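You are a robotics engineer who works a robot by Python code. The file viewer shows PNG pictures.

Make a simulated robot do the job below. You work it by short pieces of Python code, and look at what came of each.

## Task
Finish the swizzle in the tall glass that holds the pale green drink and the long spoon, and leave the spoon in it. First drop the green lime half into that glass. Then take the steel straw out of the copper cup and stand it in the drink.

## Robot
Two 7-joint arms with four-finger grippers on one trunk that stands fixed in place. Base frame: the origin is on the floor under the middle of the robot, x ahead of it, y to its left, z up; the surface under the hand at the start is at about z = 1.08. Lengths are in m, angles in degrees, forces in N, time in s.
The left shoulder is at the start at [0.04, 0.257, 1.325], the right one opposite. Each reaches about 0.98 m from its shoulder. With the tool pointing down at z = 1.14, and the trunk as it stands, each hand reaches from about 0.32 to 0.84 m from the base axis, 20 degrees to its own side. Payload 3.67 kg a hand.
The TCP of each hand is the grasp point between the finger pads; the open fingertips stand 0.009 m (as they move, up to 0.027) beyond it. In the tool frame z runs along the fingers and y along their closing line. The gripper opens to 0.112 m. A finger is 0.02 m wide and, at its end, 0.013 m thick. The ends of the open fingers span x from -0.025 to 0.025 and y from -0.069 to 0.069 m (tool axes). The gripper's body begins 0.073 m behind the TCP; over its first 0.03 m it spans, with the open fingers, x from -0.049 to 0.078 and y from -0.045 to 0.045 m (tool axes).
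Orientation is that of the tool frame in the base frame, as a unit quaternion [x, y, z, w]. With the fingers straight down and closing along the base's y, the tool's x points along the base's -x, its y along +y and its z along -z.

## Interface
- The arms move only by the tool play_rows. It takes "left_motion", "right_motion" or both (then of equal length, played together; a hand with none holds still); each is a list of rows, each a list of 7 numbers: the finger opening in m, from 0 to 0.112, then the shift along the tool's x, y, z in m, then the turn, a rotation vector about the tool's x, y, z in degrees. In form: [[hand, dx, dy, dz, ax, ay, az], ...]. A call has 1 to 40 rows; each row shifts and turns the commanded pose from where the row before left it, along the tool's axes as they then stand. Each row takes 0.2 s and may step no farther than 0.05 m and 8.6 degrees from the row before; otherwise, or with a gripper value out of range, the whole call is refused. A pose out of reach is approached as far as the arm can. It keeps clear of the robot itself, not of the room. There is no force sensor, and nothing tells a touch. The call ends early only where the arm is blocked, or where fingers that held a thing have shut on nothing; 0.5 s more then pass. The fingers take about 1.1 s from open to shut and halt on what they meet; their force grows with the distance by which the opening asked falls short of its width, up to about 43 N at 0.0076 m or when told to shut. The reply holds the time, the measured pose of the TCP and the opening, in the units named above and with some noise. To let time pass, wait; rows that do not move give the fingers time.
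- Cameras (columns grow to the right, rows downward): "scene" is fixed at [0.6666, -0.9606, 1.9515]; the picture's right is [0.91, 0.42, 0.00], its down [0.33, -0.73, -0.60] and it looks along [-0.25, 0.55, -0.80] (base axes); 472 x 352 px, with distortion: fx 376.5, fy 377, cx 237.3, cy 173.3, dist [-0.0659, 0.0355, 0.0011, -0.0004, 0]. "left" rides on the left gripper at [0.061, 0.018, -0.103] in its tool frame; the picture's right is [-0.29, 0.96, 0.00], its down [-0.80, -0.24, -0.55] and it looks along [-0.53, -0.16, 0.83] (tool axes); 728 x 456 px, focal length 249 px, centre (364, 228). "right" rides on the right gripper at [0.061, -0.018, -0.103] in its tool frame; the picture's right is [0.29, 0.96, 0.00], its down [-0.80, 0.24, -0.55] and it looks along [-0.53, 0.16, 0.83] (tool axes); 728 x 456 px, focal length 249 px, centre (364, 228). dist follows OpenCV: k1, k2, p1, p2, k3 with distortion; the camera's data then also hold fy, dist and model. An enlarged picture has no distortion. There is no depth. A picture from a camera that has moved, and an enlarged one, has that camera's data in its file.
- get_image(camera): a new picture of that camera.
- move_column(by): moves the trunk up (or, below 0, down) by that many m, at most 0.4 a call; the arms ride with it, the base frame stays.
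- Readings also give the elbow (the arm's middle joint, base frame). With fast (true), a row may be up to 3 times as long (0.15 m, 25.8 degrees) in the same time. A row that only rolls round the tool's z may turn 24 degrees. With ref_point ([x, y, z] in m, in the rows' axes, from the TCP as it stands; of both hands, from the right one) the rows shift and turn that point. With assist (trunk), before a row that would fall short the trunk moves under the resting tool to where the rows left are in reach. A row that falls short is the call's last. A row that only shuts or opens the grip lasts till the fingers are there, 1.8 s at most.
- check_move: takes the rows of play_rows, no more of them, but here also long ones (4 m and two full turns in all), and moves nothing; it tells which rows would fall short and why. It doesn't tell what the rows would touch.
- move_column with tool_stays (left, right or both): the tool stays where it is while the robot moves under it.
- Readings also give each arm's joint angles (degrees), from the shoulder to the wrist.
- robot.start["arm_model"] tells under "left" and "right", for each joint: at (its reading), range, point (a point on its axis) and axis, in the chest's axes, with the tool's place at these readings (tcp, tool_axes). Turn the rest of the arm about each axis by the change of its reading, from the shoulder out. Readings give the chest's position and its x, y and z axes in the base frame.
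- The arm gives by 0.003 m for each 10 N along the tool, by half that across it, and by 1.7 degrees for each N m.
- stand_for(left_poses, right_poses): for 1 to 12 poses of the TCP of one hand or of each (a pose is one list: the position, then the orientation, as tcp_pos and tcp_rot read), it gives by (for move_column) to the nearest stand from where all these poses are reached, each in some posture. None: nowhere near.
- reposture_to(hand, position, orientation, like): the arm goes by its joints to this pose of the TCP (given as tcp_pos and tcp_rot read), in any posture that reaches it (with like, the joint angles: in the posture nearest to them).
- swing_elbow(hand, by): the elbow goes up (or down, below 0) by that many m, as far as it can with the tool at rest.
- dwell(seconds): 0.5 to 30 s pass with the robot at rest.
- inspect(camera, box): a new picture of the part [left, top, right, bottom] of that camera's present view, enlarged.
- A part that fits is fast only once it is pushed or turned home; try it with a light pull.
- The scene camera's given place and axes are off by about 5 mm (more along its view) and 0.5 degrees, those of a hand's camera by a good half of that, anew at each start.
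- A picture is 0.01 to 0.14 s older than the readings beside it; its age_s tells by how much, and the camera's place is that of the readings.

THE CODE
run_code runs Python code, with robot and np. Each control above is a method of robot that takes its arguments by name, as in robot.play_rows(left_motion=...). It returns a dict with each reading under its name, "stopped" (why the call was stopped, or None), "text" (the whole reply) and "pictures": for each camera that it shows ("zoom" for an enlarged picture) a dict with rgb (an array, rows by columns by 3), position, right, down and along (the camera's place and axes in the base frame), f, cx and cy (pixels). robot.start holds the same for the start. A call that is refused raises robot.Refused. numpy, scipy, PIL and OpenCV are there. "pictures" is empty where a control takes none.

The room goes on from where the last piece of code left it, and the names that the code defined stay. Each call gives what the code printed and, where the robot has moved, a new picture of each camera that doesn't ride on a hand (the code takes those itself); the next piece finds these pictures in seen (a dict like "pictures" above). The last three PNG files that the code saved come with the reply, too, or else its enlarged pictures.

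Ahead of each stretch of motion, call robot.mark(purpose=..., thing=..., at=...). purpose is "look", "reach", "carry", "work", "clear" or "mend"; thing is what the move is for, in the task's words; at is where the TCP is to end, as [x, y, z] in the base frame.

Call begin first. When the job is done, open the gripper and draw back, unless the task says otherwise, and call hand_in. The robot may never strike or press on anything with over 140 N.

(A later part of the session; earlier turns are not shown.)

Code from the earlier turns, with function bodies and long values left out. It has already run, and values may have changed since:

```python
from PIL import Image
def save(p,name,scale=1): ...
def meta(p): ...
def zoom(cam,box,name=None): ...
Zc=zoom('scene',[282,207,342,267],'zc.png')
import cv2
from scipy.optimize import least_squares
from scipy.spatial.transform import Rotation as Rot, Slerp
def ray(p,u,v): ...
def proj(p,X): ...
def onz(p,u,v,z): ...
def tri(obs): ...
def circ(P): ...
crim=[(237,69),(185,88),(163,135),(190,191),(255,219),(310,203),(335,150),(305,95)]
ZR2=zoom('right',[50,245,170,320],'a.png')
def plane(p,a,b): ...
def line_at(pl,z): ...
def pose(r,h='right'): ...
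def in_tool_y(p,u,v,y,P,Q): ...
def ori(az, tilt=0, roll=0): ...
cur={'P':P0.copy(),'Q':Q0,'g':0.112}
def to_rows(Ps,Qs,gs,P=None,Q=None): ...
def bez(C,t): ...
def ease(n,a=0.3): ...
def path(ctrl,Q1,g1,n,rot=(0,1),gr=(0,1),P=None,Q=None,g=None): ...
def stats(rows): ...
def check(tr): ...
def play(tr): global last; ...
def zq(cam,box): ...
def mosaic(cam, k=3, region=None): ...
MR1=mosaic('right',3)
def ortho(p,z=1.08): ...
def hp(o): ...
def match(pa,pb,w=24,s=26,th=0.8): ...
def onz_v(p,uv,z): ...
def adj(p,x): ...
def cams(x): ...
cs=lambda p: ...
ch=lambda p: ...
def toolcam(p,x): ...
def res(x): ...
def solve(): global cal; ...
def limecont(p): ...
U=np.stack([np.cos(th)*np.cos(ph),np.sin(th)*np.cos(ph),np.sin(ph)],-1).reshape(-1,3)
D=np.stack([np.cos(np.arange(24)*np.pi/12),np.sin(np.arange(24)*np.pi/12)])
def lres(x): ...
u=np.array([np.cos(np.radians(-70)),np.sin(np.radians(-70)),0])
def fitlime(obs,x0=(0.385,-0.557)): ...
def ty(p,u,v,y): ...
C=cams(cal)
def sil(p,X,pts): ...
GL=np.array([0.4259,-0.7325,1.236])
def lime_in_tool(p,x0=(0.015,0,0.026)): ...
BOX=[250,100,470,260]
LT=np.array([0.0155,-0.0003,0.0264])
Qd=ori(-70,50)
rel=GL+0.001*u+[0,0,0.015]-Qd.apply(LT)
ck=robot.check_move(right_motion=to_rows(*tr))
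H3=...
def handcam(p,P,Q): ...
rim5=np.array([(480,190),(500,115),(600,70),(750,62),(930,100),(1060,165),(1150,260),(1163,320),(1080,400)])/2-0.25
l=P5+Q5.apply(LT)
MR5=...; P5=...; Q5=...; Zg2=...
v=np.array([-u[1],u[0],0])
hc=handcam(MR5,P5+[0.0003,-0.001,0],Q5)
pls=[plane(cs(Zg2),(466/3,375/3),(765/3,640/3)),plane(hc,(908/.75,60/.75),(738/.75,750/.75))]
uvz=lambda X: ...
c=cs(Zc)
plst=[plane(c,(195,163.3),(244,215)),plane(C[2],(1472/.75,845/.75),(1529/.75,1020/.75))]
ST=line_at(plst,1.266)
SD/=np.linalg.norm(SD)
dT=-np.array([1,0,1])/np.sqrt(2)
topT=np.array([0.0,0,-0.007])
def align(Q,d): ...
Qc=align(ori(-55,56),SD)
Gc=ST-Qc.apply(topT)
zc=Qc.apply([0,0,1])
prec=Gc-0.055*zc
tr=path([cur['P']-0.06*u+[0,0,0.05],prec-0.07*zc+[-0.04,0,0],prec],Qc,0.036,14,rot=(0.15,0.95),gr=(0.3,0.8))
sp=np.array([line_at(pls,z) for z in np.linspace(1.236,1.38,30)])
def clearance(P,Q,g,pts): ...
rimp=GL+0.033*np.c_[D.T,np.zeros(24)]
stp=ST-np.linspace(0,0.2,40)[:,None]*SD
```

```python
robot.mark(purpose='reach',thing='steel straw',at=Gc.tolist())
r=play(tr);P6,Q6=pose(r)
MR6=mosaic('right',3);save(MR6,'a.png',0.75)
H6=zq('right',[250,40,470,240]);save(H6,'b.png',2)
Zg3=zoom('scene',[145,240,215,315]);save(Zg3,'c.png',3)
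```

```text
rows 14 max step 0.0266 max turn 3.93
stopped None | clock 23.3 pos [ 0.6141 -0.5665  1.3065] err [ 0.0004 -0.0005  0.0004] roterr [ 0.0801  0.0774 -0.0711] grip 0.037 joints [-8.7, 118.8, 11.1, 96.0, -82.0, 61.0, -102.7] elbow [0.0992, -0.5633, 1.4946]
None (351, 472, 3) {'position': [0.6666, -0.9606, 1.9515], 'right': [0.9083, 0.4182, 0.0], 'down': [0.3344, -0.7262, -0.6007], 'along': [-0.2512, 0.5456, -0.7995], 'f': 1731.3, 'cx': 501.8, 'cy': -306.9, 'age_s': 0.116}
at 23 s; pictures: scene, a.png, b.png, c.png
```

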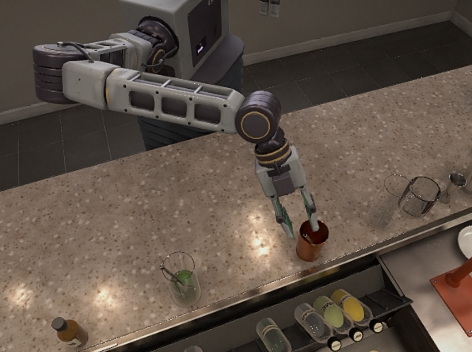

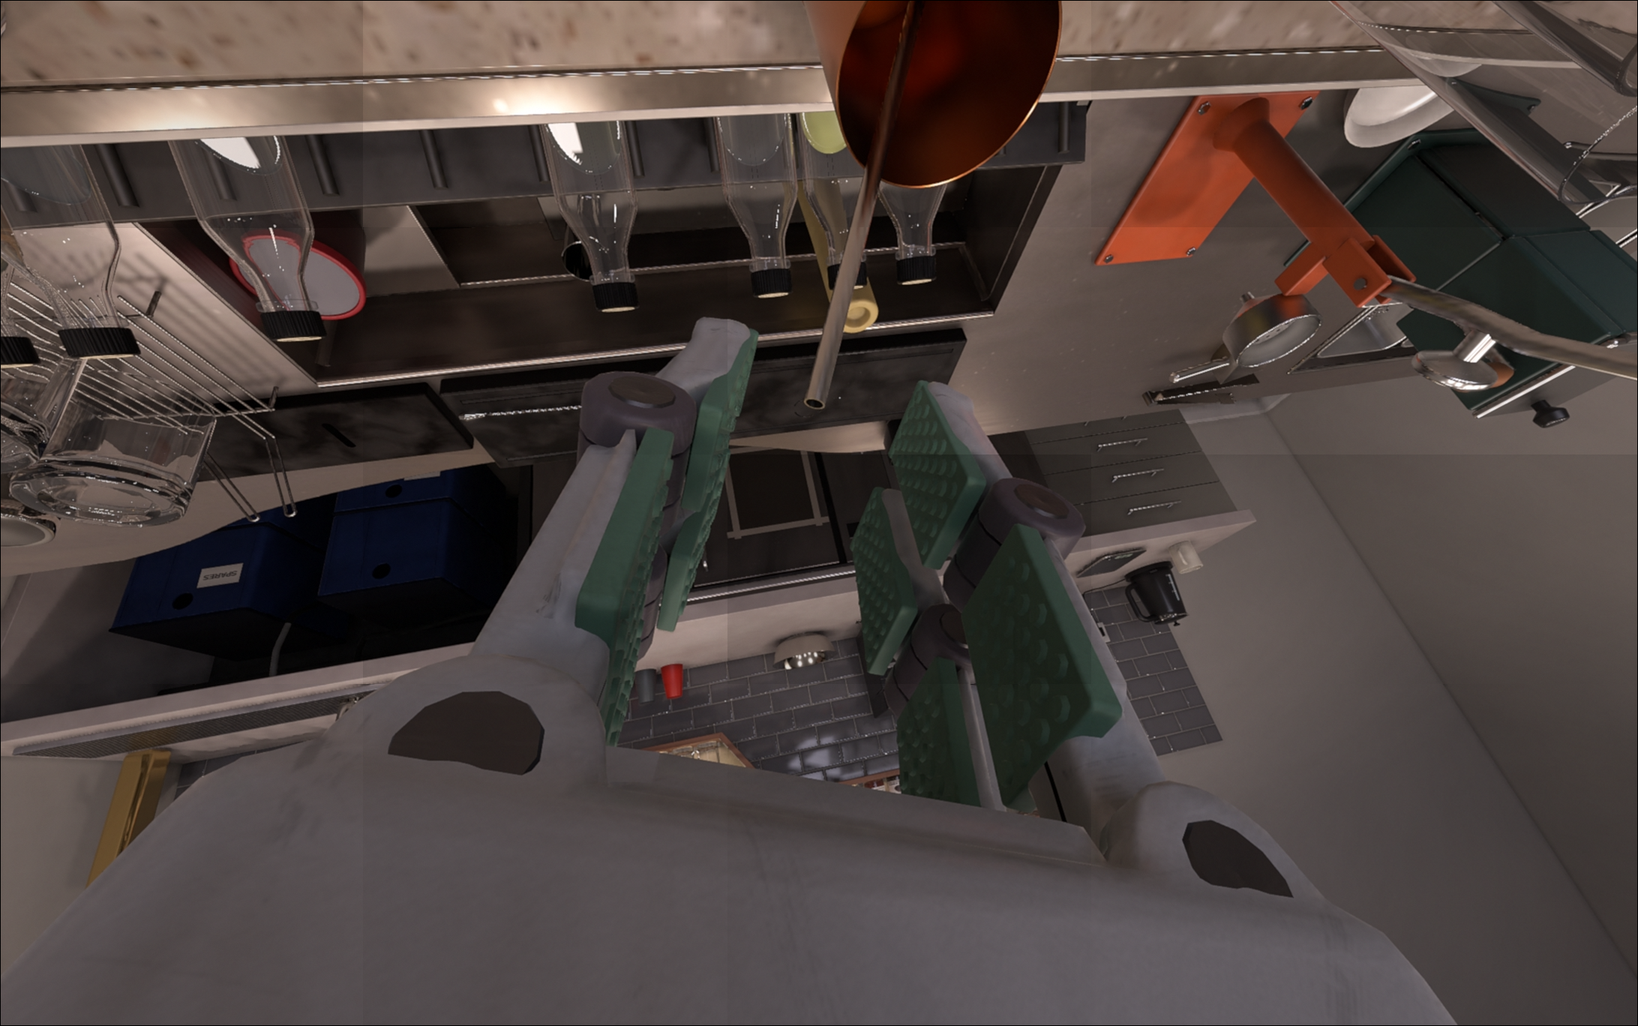

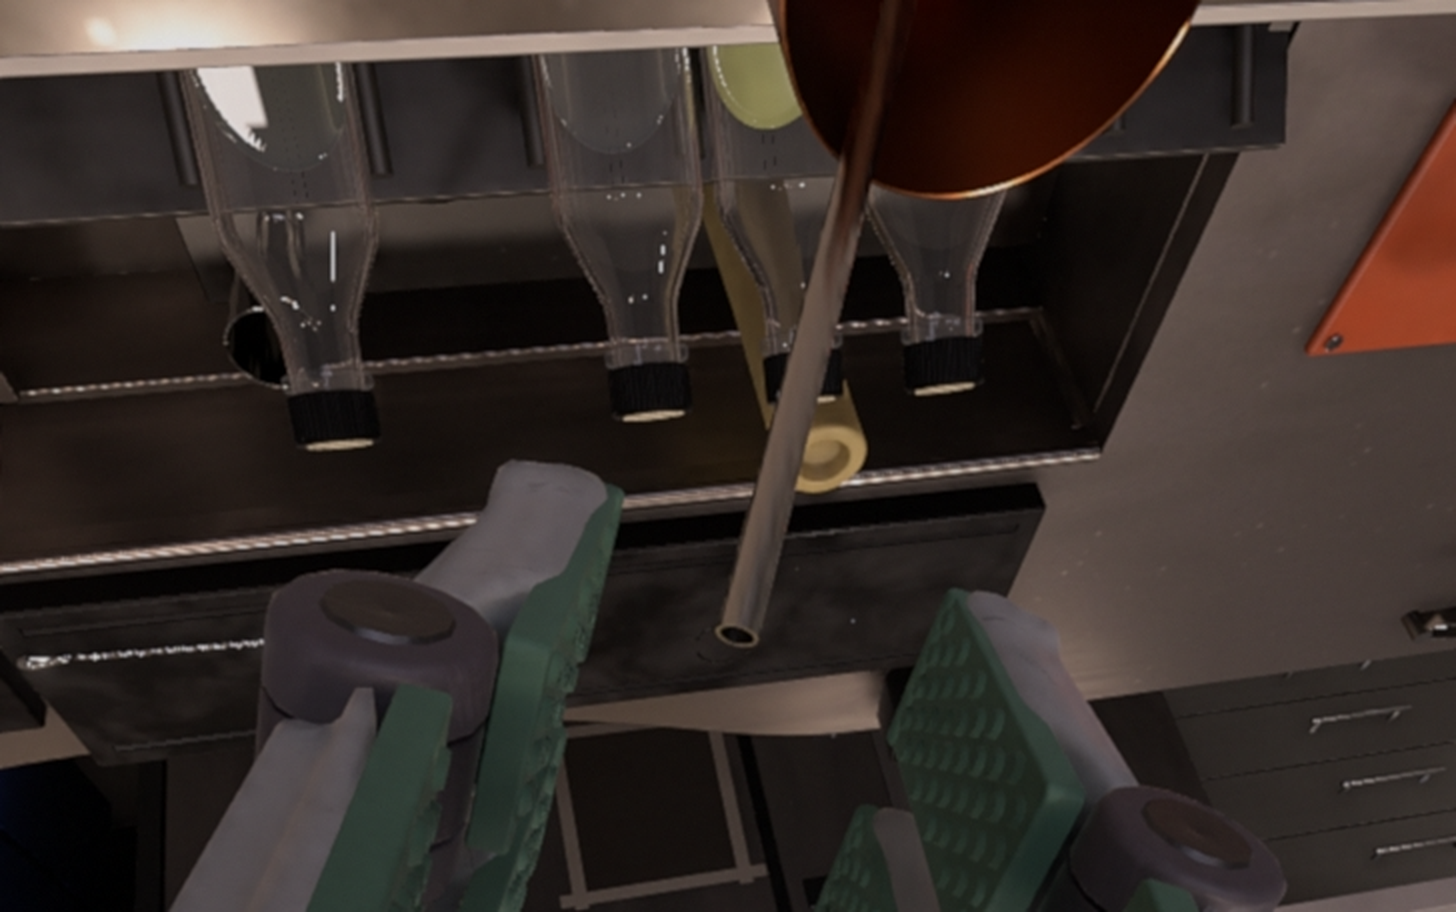

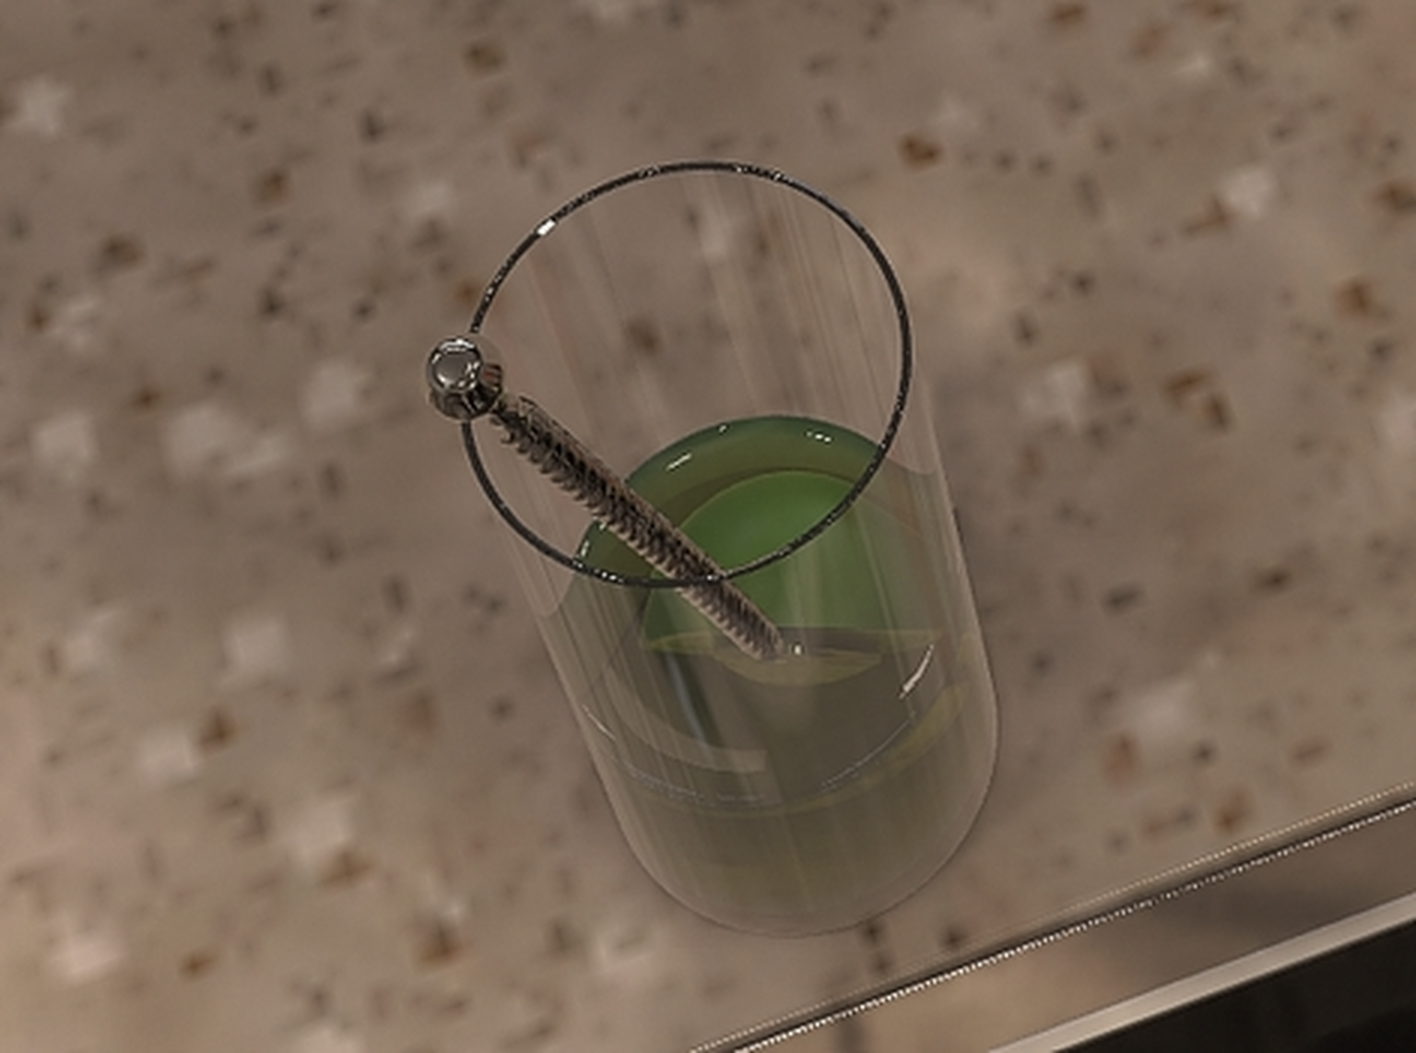

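```python
hc=handcam(H6,P6,Q6);hm=handcam(MR6,P6,Q6)
T,e=tri([(cs(Zc),195,163.3),(adj(ZR2,cal[7:13]+cal[13:19]),248,230),(hc,737/2,635/2)]);print(T,e,Q6.inv().apply(T-P6))
pl6=[plane(hc,(737/2,635/2),(853/2,180/2)),plst[1]]
for z in (1.085,1.18,1.266):
    X=line_at(pl6,z);print(X,Q6.inv().apply(X-P6),proj(hc,X)*2)
cr=np.array([(862,5),(838,80),(850,145),(915,186),(980,165),(1035,105),(1059,20)])/.75
for z in (1.178,1.181,1.184): print(z,circ([onz(hm,a,b,z) for a,b in cr]),circ([onz(cs(Zc),a,b,z) for a,b in crim]))
```

```text
[ 0.6373 -0.575   1.2649] [0.0002, 0.0007, 0.0008] [ 0.0024 -0.0003  0.0483]
[ 0.6674 -0.4917  1.085 ] [0.1377 0.0065 0.1962] [[ 979.2823 -315.3313]]
[ 0.6521 -0.5361  1.18  ] [0.0657 0.0031 0.1185] [[867.4522 123.3127]]
[ 0.6383 -0.5763  1.266 ] [0.0005 0.0001 0.0482] [[732.523  652.5607]]
1.178 (array([ 0.6515, -0.5093]), np.float64(0.0339), np.float64(0.0005)) (array([ 0.6502, -0.5085]), np.float64(0.0337), np.float64(0.0004))
1.181 (array([ 0.6494, -0.5092]), np.float64(0.0333), np.float64(0.0005)) (array([ 0.6502, -0.5102]), np.float64(0.0335), np.float64(0.0004))
1.184 (array([ 0.6474, -0.5091]), np.float64(0.0328), np.float64(0.0005)) (array([ 0.6503, -0.512 ]), np.float64(0.0334), np.float64(0.0004))
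at 23 s; pictures: none, as the robot has not moved
```

```python
Zc2=zq('scene',[282,207,342,267])
def overlay(p,lines,name,k=2):
    im=cv2.resize(p['rgb'],None,fx=k,fy=k,interpolation=cv2.INTER_CUBIC);im=(255*(im/255.)**0.65).astype(np.uint8)
    for X,col in lines:
        for a in (proj(p,X)+0.5)*k-0.5: cv2.circle(im,(int(round(a[0])),int(round(a[1]))),2,col,-1)
    Image.fromarray(im).save(name)
zs=np.linspace(1.086,1.266,19)
pl3=[pl6[0],plst[0],plst[1]]
A=np.array([line_at(plst,z) for z in zs]);B=np.array([line_at(pl6,z) for z in zs]);Cc=np.array([line_at([pl6[0],plst[0]],z) for z in zs])
print(Cc[[0,10,18]])
Ls=[(A,(0,255,0)),(B,(0,255,255)),(Cc,(255,255,0))]
overlay(cs(Zc2),Ls,'a.png',3)
H6b=zq('right',[270,0,490,200]);overlay(handcam(H6b,P6,Q6),Ls,'b.png',2)
m=dict(C[2]);m['rgb']=MR1['rgb'][950:,1800:];m['cx']-=1800;m['cy']-=950;overlay(m,Ls,'c.png',3)
```

```text
[[ 0.6714 -0.4973  1.086 ]
 [ 0.6531 -0.5413  1.186 ]
 [ 0.6384 -0.5765  1.266 ]]
at 23 s; pictures: a.png, b.png, c.png
```

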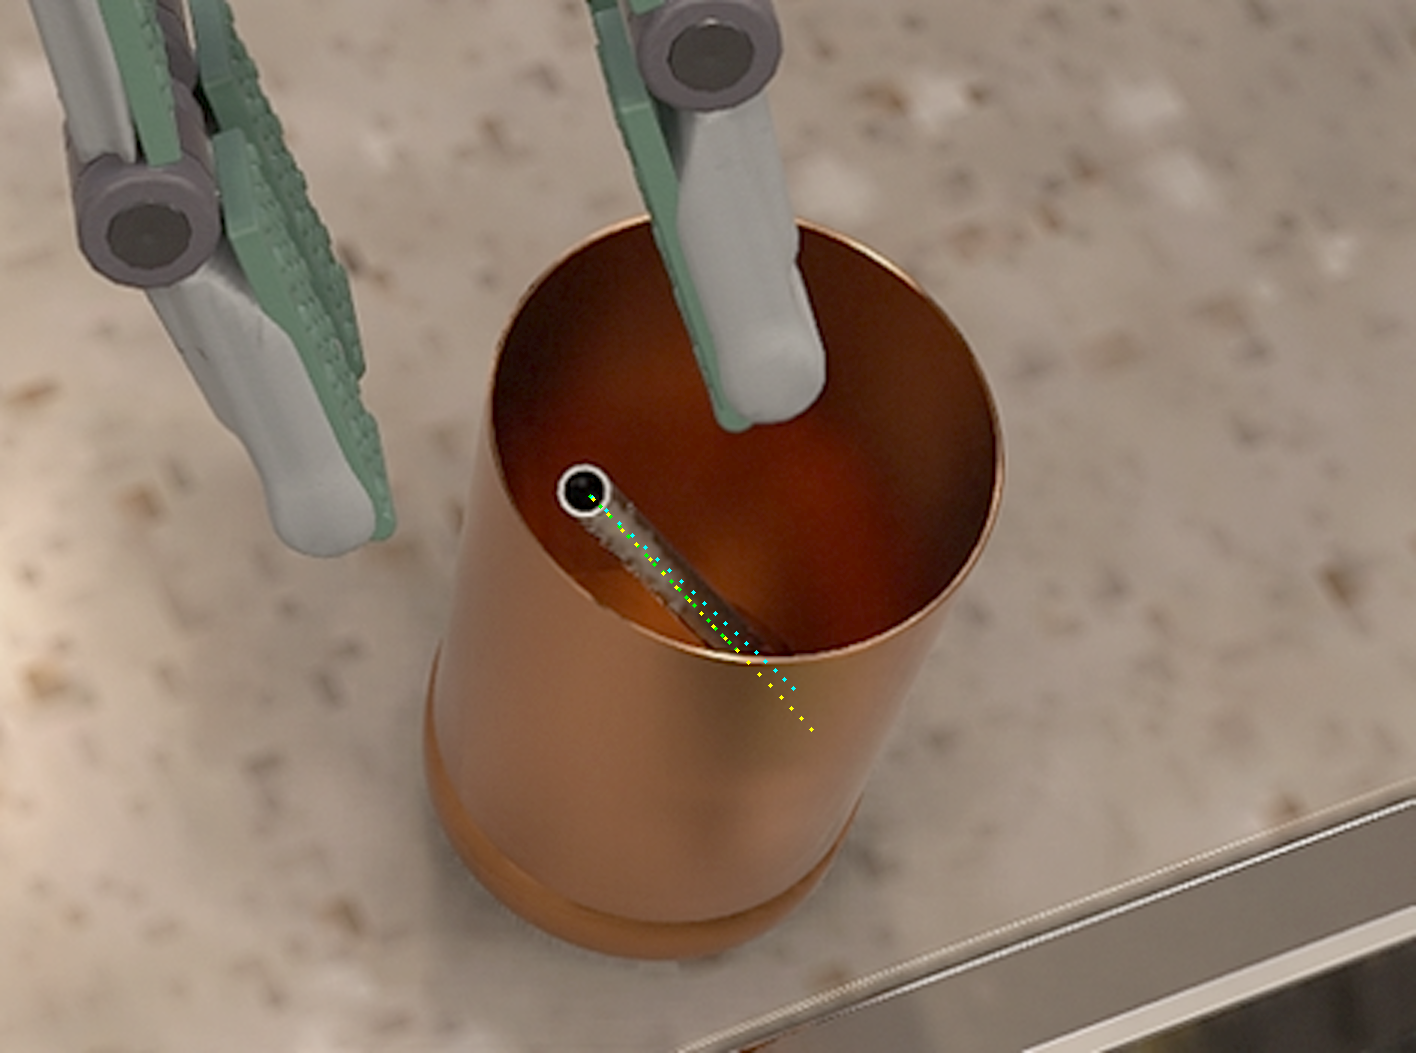

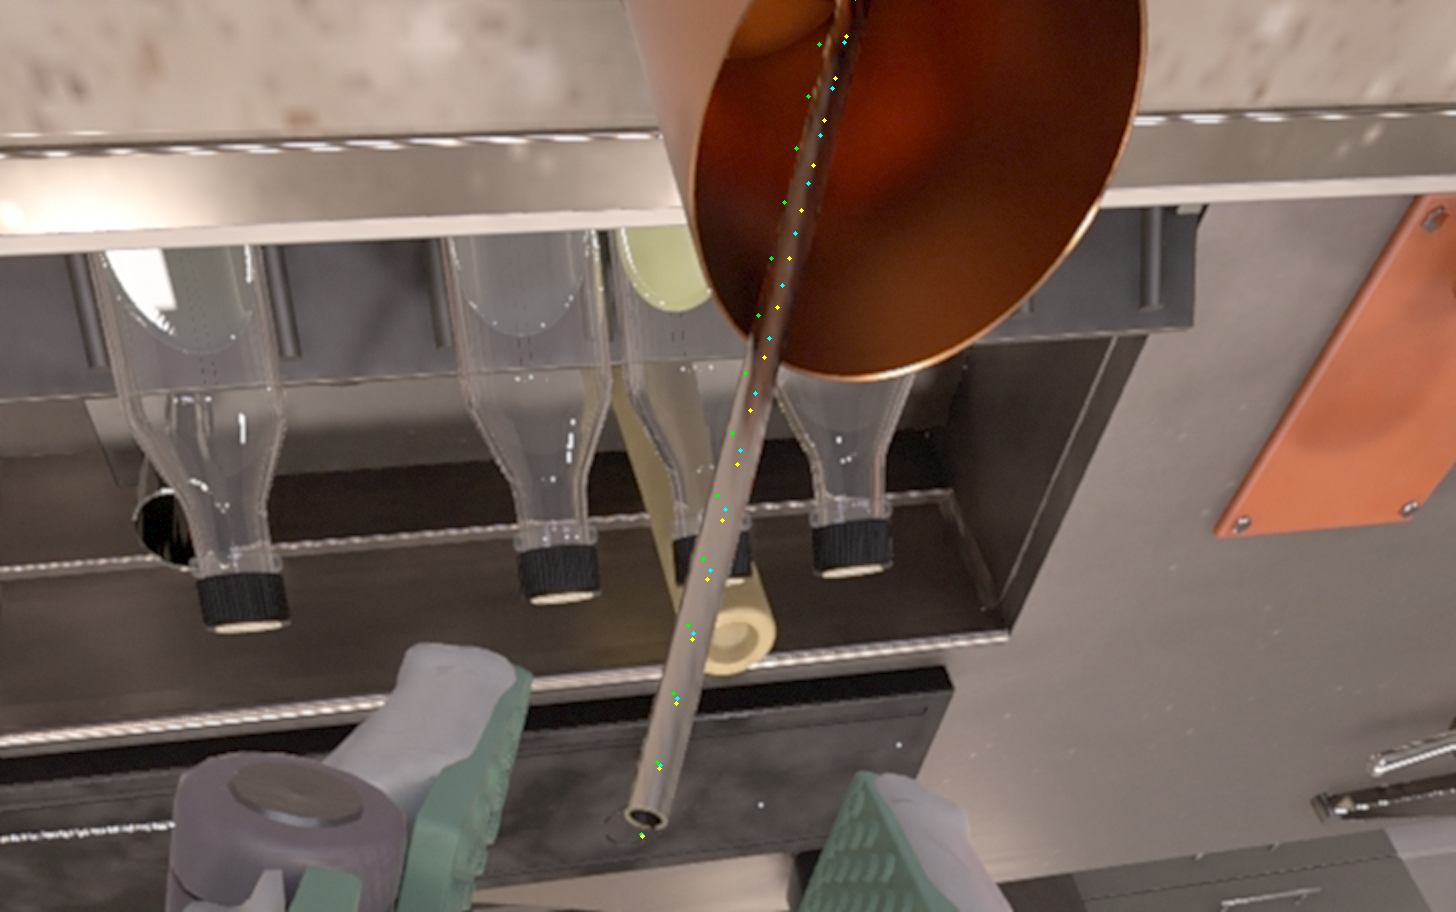

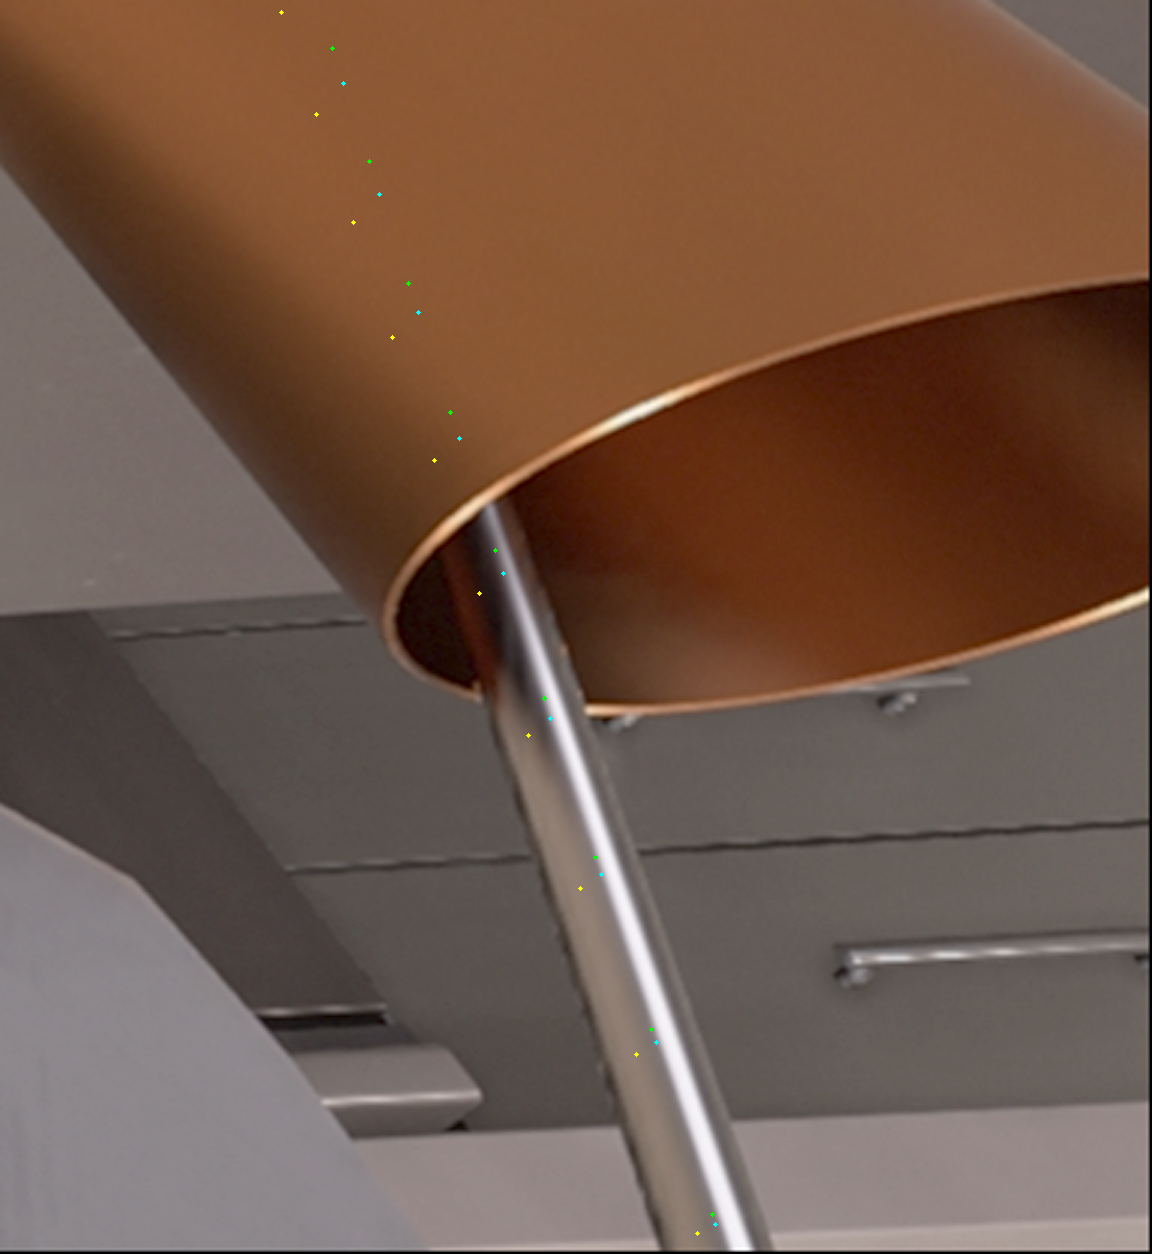

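```python
M=(B+Cc)/2;SD=M[-1]-M[0];SD/=np.linalg.norm(SD);ST=M[-1]-0.0015*SD;print(ST,SD)
cur['P']=cur['P']+[0.0004,-0.0005,0.0004]
Qc=align(Qc,SD);Gc=ST-Qc.apply(topT);print(Gc)
tr=path([Gc],Qc,0.024,5,gr=(0.0,0.9))
tr[0].append(Gc);tr[1].append(Qc);tr[2].append(0.024)
tr[0].append(Gc);tr[1].append(Qc);tr[2].append(0.0)
robot.mark(purpose='reach',thing='steel straw',at=Gc.tolist())
r=play(tr);P7,Q7=pose(r)
H7=zq('right',[230,0,530,300]);save(H7,'a.png',2)
Zc3=zq('scene',[272,197,352,277]);save(Zc3,'c.png',2)
```

```text
[ 0.6386 -0.5758  1.2647] [-0.155  -0.4083  0.8996]
[ 0.6423 -0.5775  1.259 ]
rows 7 max step 0.0141 max turn 0.87
stopped None | clock 25.2 pos [ 0.6428 -0.5769  1.2583] err [ 0.0005  0.0006 -0.0007] roterr [-0.0523  0.0916  0.1224] grip 0.0054 joints [-16.3, 119.6, 11.0, 94.7, -86.9, 52.1, -97.4] elbow [0.1221, -0.5624, 1.4881]
at 25 s; pictures: scene, a.png, c.png
```

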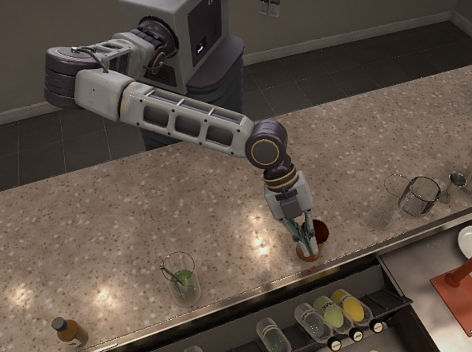

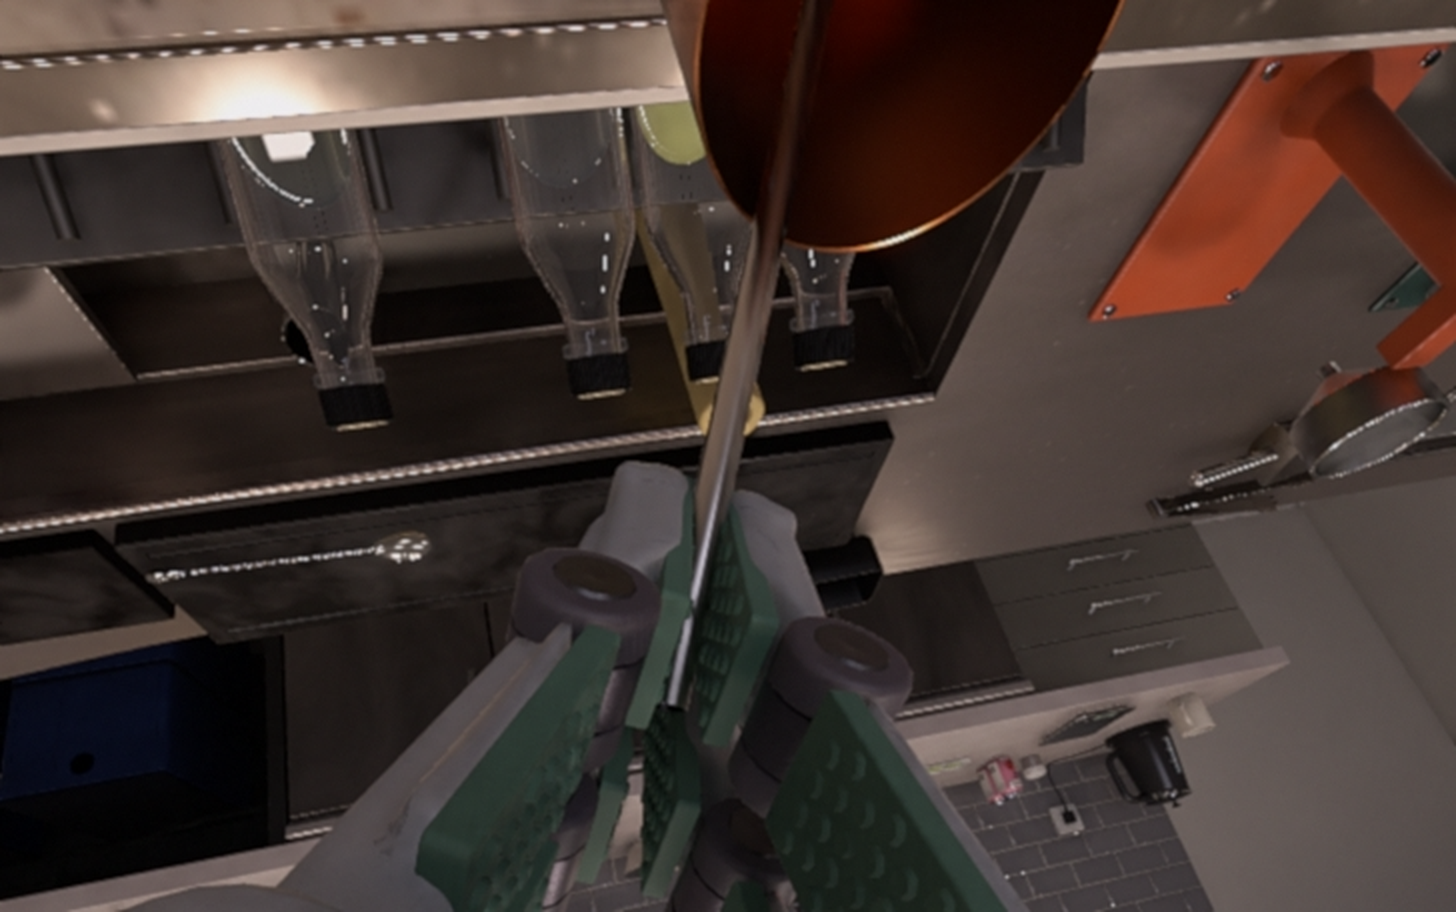

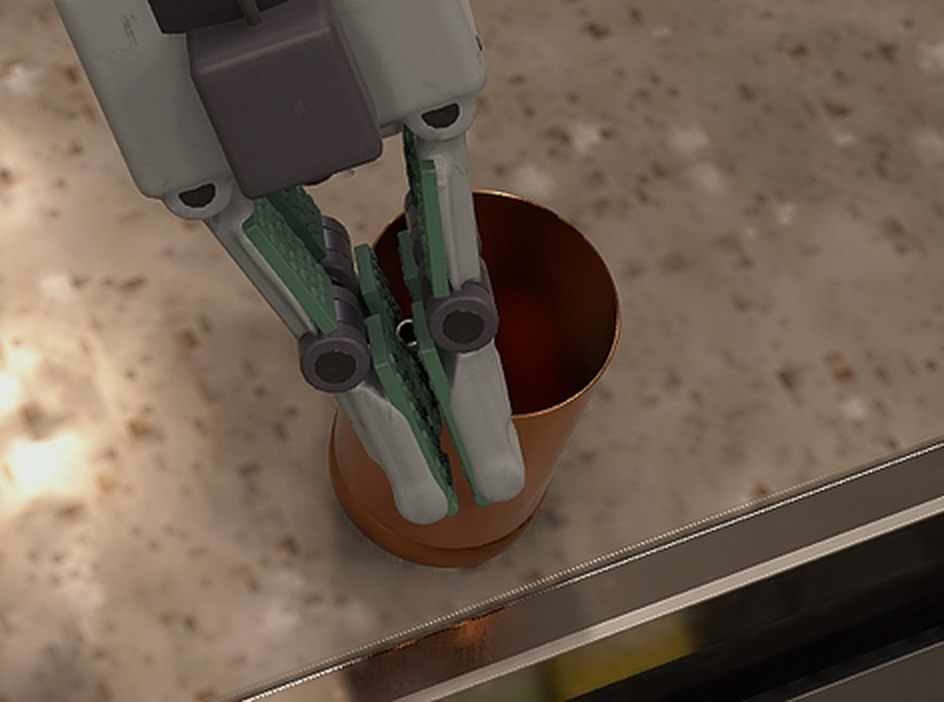

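```python
print('top in tool',ty(H7,675/2,706/2,0.0))
g3=cs(Zg3)
lp=np.array([(645,648),(648,600),(680,530),(740,485),(800,472),(850,490),(905,550),(938,635),(700,632),(850,628)])/3-1/3
def limepts(x):
    R=Rot.from_euler('z',x[3])*Rot.from_euler('y',x[4]);return R.apply(U*[0.0235,0.0235,0.0256])+x[:3]
for z in (1.11,1.12,1.13,1.14):
    f=lambda y:np.r_[sil(g3,limepts(np.r_[y[:2],z,y[2:]]),lp[:8]),[np.linalg.norm(proj(g3,limepts(np.r_[y[:2],z,y[2:]])[:120])-q,axis=1).min() for q in lp[[0,7,8,9]]]]
    c0=onz(g3,791/3,641/3,z);s=least_squares(f,[c0[0],c0[1],np.radians(115),np.radians(72)],diff_step=1e-3,x_scale=[0.001,0.001,0.05,0.05])
    Pl=limepts(np.r_[s.x[:2],z,s.x[2:]]);print(z,uvz(np.r_[s.x[:2],z]),np.degrees(s.x[2:]),'rmax',np.linalg.norm((Pl-GL)[:,:2],axis=1).max().round(4),'umax',((Pl-GL)@u).max().round(4),np.abs(s.fun).max().round(1))
    if z==1.12: LP=Pl
# glass floor and liquid level from the earlier hand view
o,d=ray(C[2],740+590/4,800+343/4)
for z in (1.088,1.092,1.096,1.1): print('spoon tip',uvz(o+d*(z-o[2])/d[2]),'floor edge',uvz(onz(C[2],740+600/4,800+303/4,z)))
for z in (1.14,1.15,1.16): print('level',z,circ([onz(g3,a/3,b/3,z) for a,b in [(775,417),(680,440),(880,445),(740,800),(620,765),(850,768)]]))
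```

```text
top in tool [ 0.0048  0.     -0.0134]
1.11 [-0.0076 -0.0006  1.11  ] [117.2752  72.8948] rmax 0.0331 umax -0.0001 2.4
1.12 [-0.0039  0.0011  1.12  ] [117.3121  73.1694] rmax 0.0293 umax 0.0035 2.0
1.13 [-0.      0.0028  1.13  ] [117.3239  73.4174] rmax 0.0263 umax 0.0073 2.3
1.14 [0.0038 0.0045 1.14  ] [116.9728  73.5414] rmax 0.0279 umax 0.011 2.6
spoon tip [-0.0197 -0.0043  1.088 ] floor edge [-0.0252 -0.0042  1.088 ]
spoon tip [-0.0245 -0.0041  1.092 ] floor edge [-0.0299 -0.004   1.092 ]
spoon tip [-0.0293 -0.0039  1.096 ] floor edge [-0.0345 -0.0038  1.096 ]
spoon tip [-0.0341 -0.0036  1.1   ] floor edge [-0.0392 -0.0035  1.1   ]
level 1.14 (array([ 0.4242, -0.7316]), np.float64(0.0317), np.float64(0.0005))
level 1.15 (array([ 0.4272, -0.7344]), np.float64(0.0313), np.float64(0.0005))
level 1.16 (array([ 0.4302, -0.7373]), np.float64(0.0309), np.float64(0.0005))
at 25 s; pictures: none, as the robot has not moved
```

```python
cur['P']=cur['P']+[0.0003,0.0004,-0.0004]
Ls_=0.198;tipT=topT+[0.0005,0,0]-Ls_*dT
W=lambda a,b,z:np.r_[(GL+a*u+b*v)[:2],z]
df=W(-0.010,0.024,1.236)-W(0.019,0.015,1.093);df/=np.linalg.norm(df);Qf=align(ori(-55,56),df)
tip0=cur['P']+cur['Q'].apply(tipT);entry=W(-0.004,0.016,1.256);print(tip0,entry)
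def tippath(ctrl,Q1,n,**k):
    T,Qs,gs=path(ctrl,Q1,cur['g'],n,P=cur['P']+cur['Q'].apply(tipT),**k);return [t-q.apply(tipT) for t,q in zip(T,Qs)],Qs,gs
tr=tippath([[0.655,-0.505,1.19],[0.655,-0.51,1.31],[0.55,-0.60,1.31],entry+[0.0,0.012,0.06],entry],Qf,24,rot=(0.1,0.95))
CUP=np.array([0.650,-0.510,1.181]);cuprim=CUP+0.0335*np.c_[np.cos(np.linspace(0,6.28,80)),np.sin(np.linspace(0,6.28,80)),np.zeros(80)]
rimp=GL+0.032*(cuprim-CUP)/0.0335;spall=np.array([line_at(pls,z) for z in np.linspace(1.093,1.38,100)])
from scipy.spatial.distance import cdist
def report(tr):
    for p,q,g in zip(*tr):
        S=p+q.apply(np.linspace(tipT,topT,100));print(p,S[0],'straw-cup/rim/spoon/lime',[float(cdist(S,x).min().round(3)) for x in (cuprim,rimp,spall,LP)],'hand',[float(round(clearance(p,q,max(g,0.006),x),3)) for x in (sp,rimp)])
report(tr);check(tr)
```

```text
[ 0.6694 -0.4941  1.0859] [ 0.4396 -0.7233  1.256 ]
[ 0.6423 -0.5774  1.2613] [ 0.669  -0.4944  1.0886] straw-cup/rim/spoon/lime [0.006, 0.234, 0.273, 0.275] hand [0.179, 0.171]
[ 0.6412 -0.5782  1.2692] [ 0.668  -0.4952  1.0965] straw-cup/rim/spoon/lime [0.009, 0.234, 0.272, 0.276] hand [0.179, 0.174]
[ 0.6396 -0.5795  1.282 ] [ 0.6664 -0.4965  1.1093] straw-cup/rim/spoon/lime [0.013, 0.235, 0.271, 0.279] hand [0.178, 0.181]
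[ 0.6375 -0.5813  1.2991] [ 0.6642 -0.4984  1.1263] straw-cup/rim/spoon/lime [0.018, 0.236, 0.27, 0.283] hand [0.178, 0.19]
[ 0.6354 -0.5798  1.3215] [ 0.6613 -0.501   1.1467] straw-cup/rim/spoon/lime [0.025, 0.243, 0.271, 0.29] hand [0.183, 0.207]
[ 0.6327 -0.5771  1.3471] [ 0.6572 -0.5047  1.1694] straw-cup/rim/spoon/lime [0.027, 0.251, 0.274, 0.295] hand [0.195, 0.228]
[ 0.6284 -0.5754  1.3734] [ 0.6514 -0.5101  1.1927] straw-cup/rim/spoon/lime [0.034, 0.256, 0.276, 0.297] hand [0.209, 0.238]
[ 0.622  -0.5756  1.3985] [ 0.6435 -0.5175  1.2152] straw-cup/rim/spoon/lime [0.042, 0.256, 0.275, 0.294] hand [0.223, 0.244]
[ 0.6133 -0.5779  1.4214] [ 0.6331 -0.5272  1.2358] straw-cup/rim/spoon/lime [0.056, 0.251, 0.271, 0.288] hand [0.236, 0.248]
[ 0.6022 -0.5824  1.4413] [ 0.6204 -0.5391  1.2536] straw-cup/rim/spoon/lime [0.073, 0.24, 0.265, 0.279] hand [0.236, 0.251]
[ 0.5891 -0.5888  1.4576] [ 0.6056 -0.5529  1.2682] straw-cup/rim/spoon/lime [0.092, 0.224, 0.256, 0.268] hand [0.227, 0.252]
[ 0.5747 -0.5965  1.4704] [ 0.5894 -0.5682  1.2796] straw-cup/rim/spoon/lime [0.111, 0.205, 0.242, 0.255] hand [0.217, 0.25]
[ 0.5594 -0.6051  1.4799] [ 0.5723 -0.5843  1.288 ] straw-cup/rim/spoon/lime [0.13, 0.184, 0.224, 0.242] hand [0.206, 0.247]
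[ 0.5436 -0.6143  1.4865] [ 0.5548 -0.6011  1.2938] straw-cup/rim/spoon/lime [0.15, 0.163, 0.201, 0.227] hand [0.194, 0.243]
[ 0.5277 -0.6238  1.4906] [ 0.537  -0.6183  1.2975] straw-cup/rim/spoon/lime [0.169, 0.141, 0.178, 0.213] hand [0.182, 0.239]
[ 0.5117 -0.6336  1.4924] [ 0.5192 -0.6357  1.2991] straw-cup/rim/spoon/lime [0.189, 0.12, 0.154, 0.199] hand [0.168, 0.234]
[ 0.4959 -0.6436  1.4919] [ 0.5014 -0.6533  1.2988] straw-cup/rim/spoon/lime [0.209, 0.1, 0.13, 0.184] hand [0.155, 0.228]
[ 0.4805 -0.6536  1.489 ] [ 0.4842 -0.6708  1.2964] straw-cup/rim/spoon/lime [0.229, 0.08, 0.107, 0.171] hand [0.142, 0.222]
[ 0.4665 -0.663   1.4837] [ 0.4684 -0.6873  1.2918] straw-cup/rim/spoon/lime [0.247, 0.063, 0.085, 0.158] hand [0.129, 0.214]
[ 0.455  -0.6712  1.4759] [ 0.4553 -0.7018  1.2848] straw-cup/rim/spoon/lime [0.261, 0.05, 0.067, 0.146] hand [0.118, 0.206]
[ 0.4469 -0.6772  1.4659] [ 0.4458 -0.713   1.2758] straw-cup/rim/spoon/lime [0.272, 0.04, 0.053, 0.134] hand [0.109, 0.195]
[ 0.442  -0.684   1.4562] [ 0.441  -0.7198  1.266 ] straw-cup/rim/spoon/lime [0.276, 0.032, 0.043, 0.123] hand [0.099, 0.184]
[ 0.4407 -0.6868  1.4488] [ 0.4397 -0.7226  1.2586] straw-cup/rim/spoon/lime [0.277, 0.027, 0.039, 0.116] hand [0.093, 0.177]
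[ 0.4406 -0.6874  1.4461] [ 0.4396 -0.7233  1.256 ] straw-cup/rim/spoon/lime [0.277, 0.025, 0.038, 0.113] hand [0.091, 0.174]
rows 24 max step 0.0267 max turn 2.33
every row is in reach
at 25 s; pictures: scene
```

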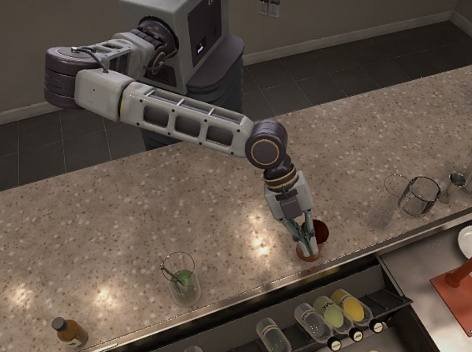

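```python
fin=W(0.019,0.015,1.094)-Qf.apply(tipT)
robot.mark(purpose='carry',thing='steel straw',at=fin.tolist())
r=play(tr);P8,Q8=pose(r)
S=P8+Q8.apply(np.linspace(tipT,topT,21))
H8=zq('right',[230,0,530,300]);overlay(handcam(H8,P8,Q8),[(S,(0,255,0))],'a.png',2)
Z8=zq('scene',[135,195,235,310]);overlay(cs(Z8),[(S,(0,255,0))],'b.png',3)
L8=zq('left',[0,215,130,400]);overlay(L8,[(S,(0,255,0)),(rimp[::4],(255,255,0))],'c.png',2)
```

```text
rows 24 max step 0.0267 max turn 2.33
stopped None | clock 30.4 pos [ 0.4387 -0.6875  1.4468] err [-0.0019 -0.0001  0.0007] roterr [-0.0944 -0.1453 -0.1151] grip 0.0054 joints [33.9, 128.4, -19.4, 111.7, -105.3, 73.7, -116.3] elbow [-0.0544, -0.5408, 1.516]
at 30 s; pictures: scene, a.png, b.png, c.png
```

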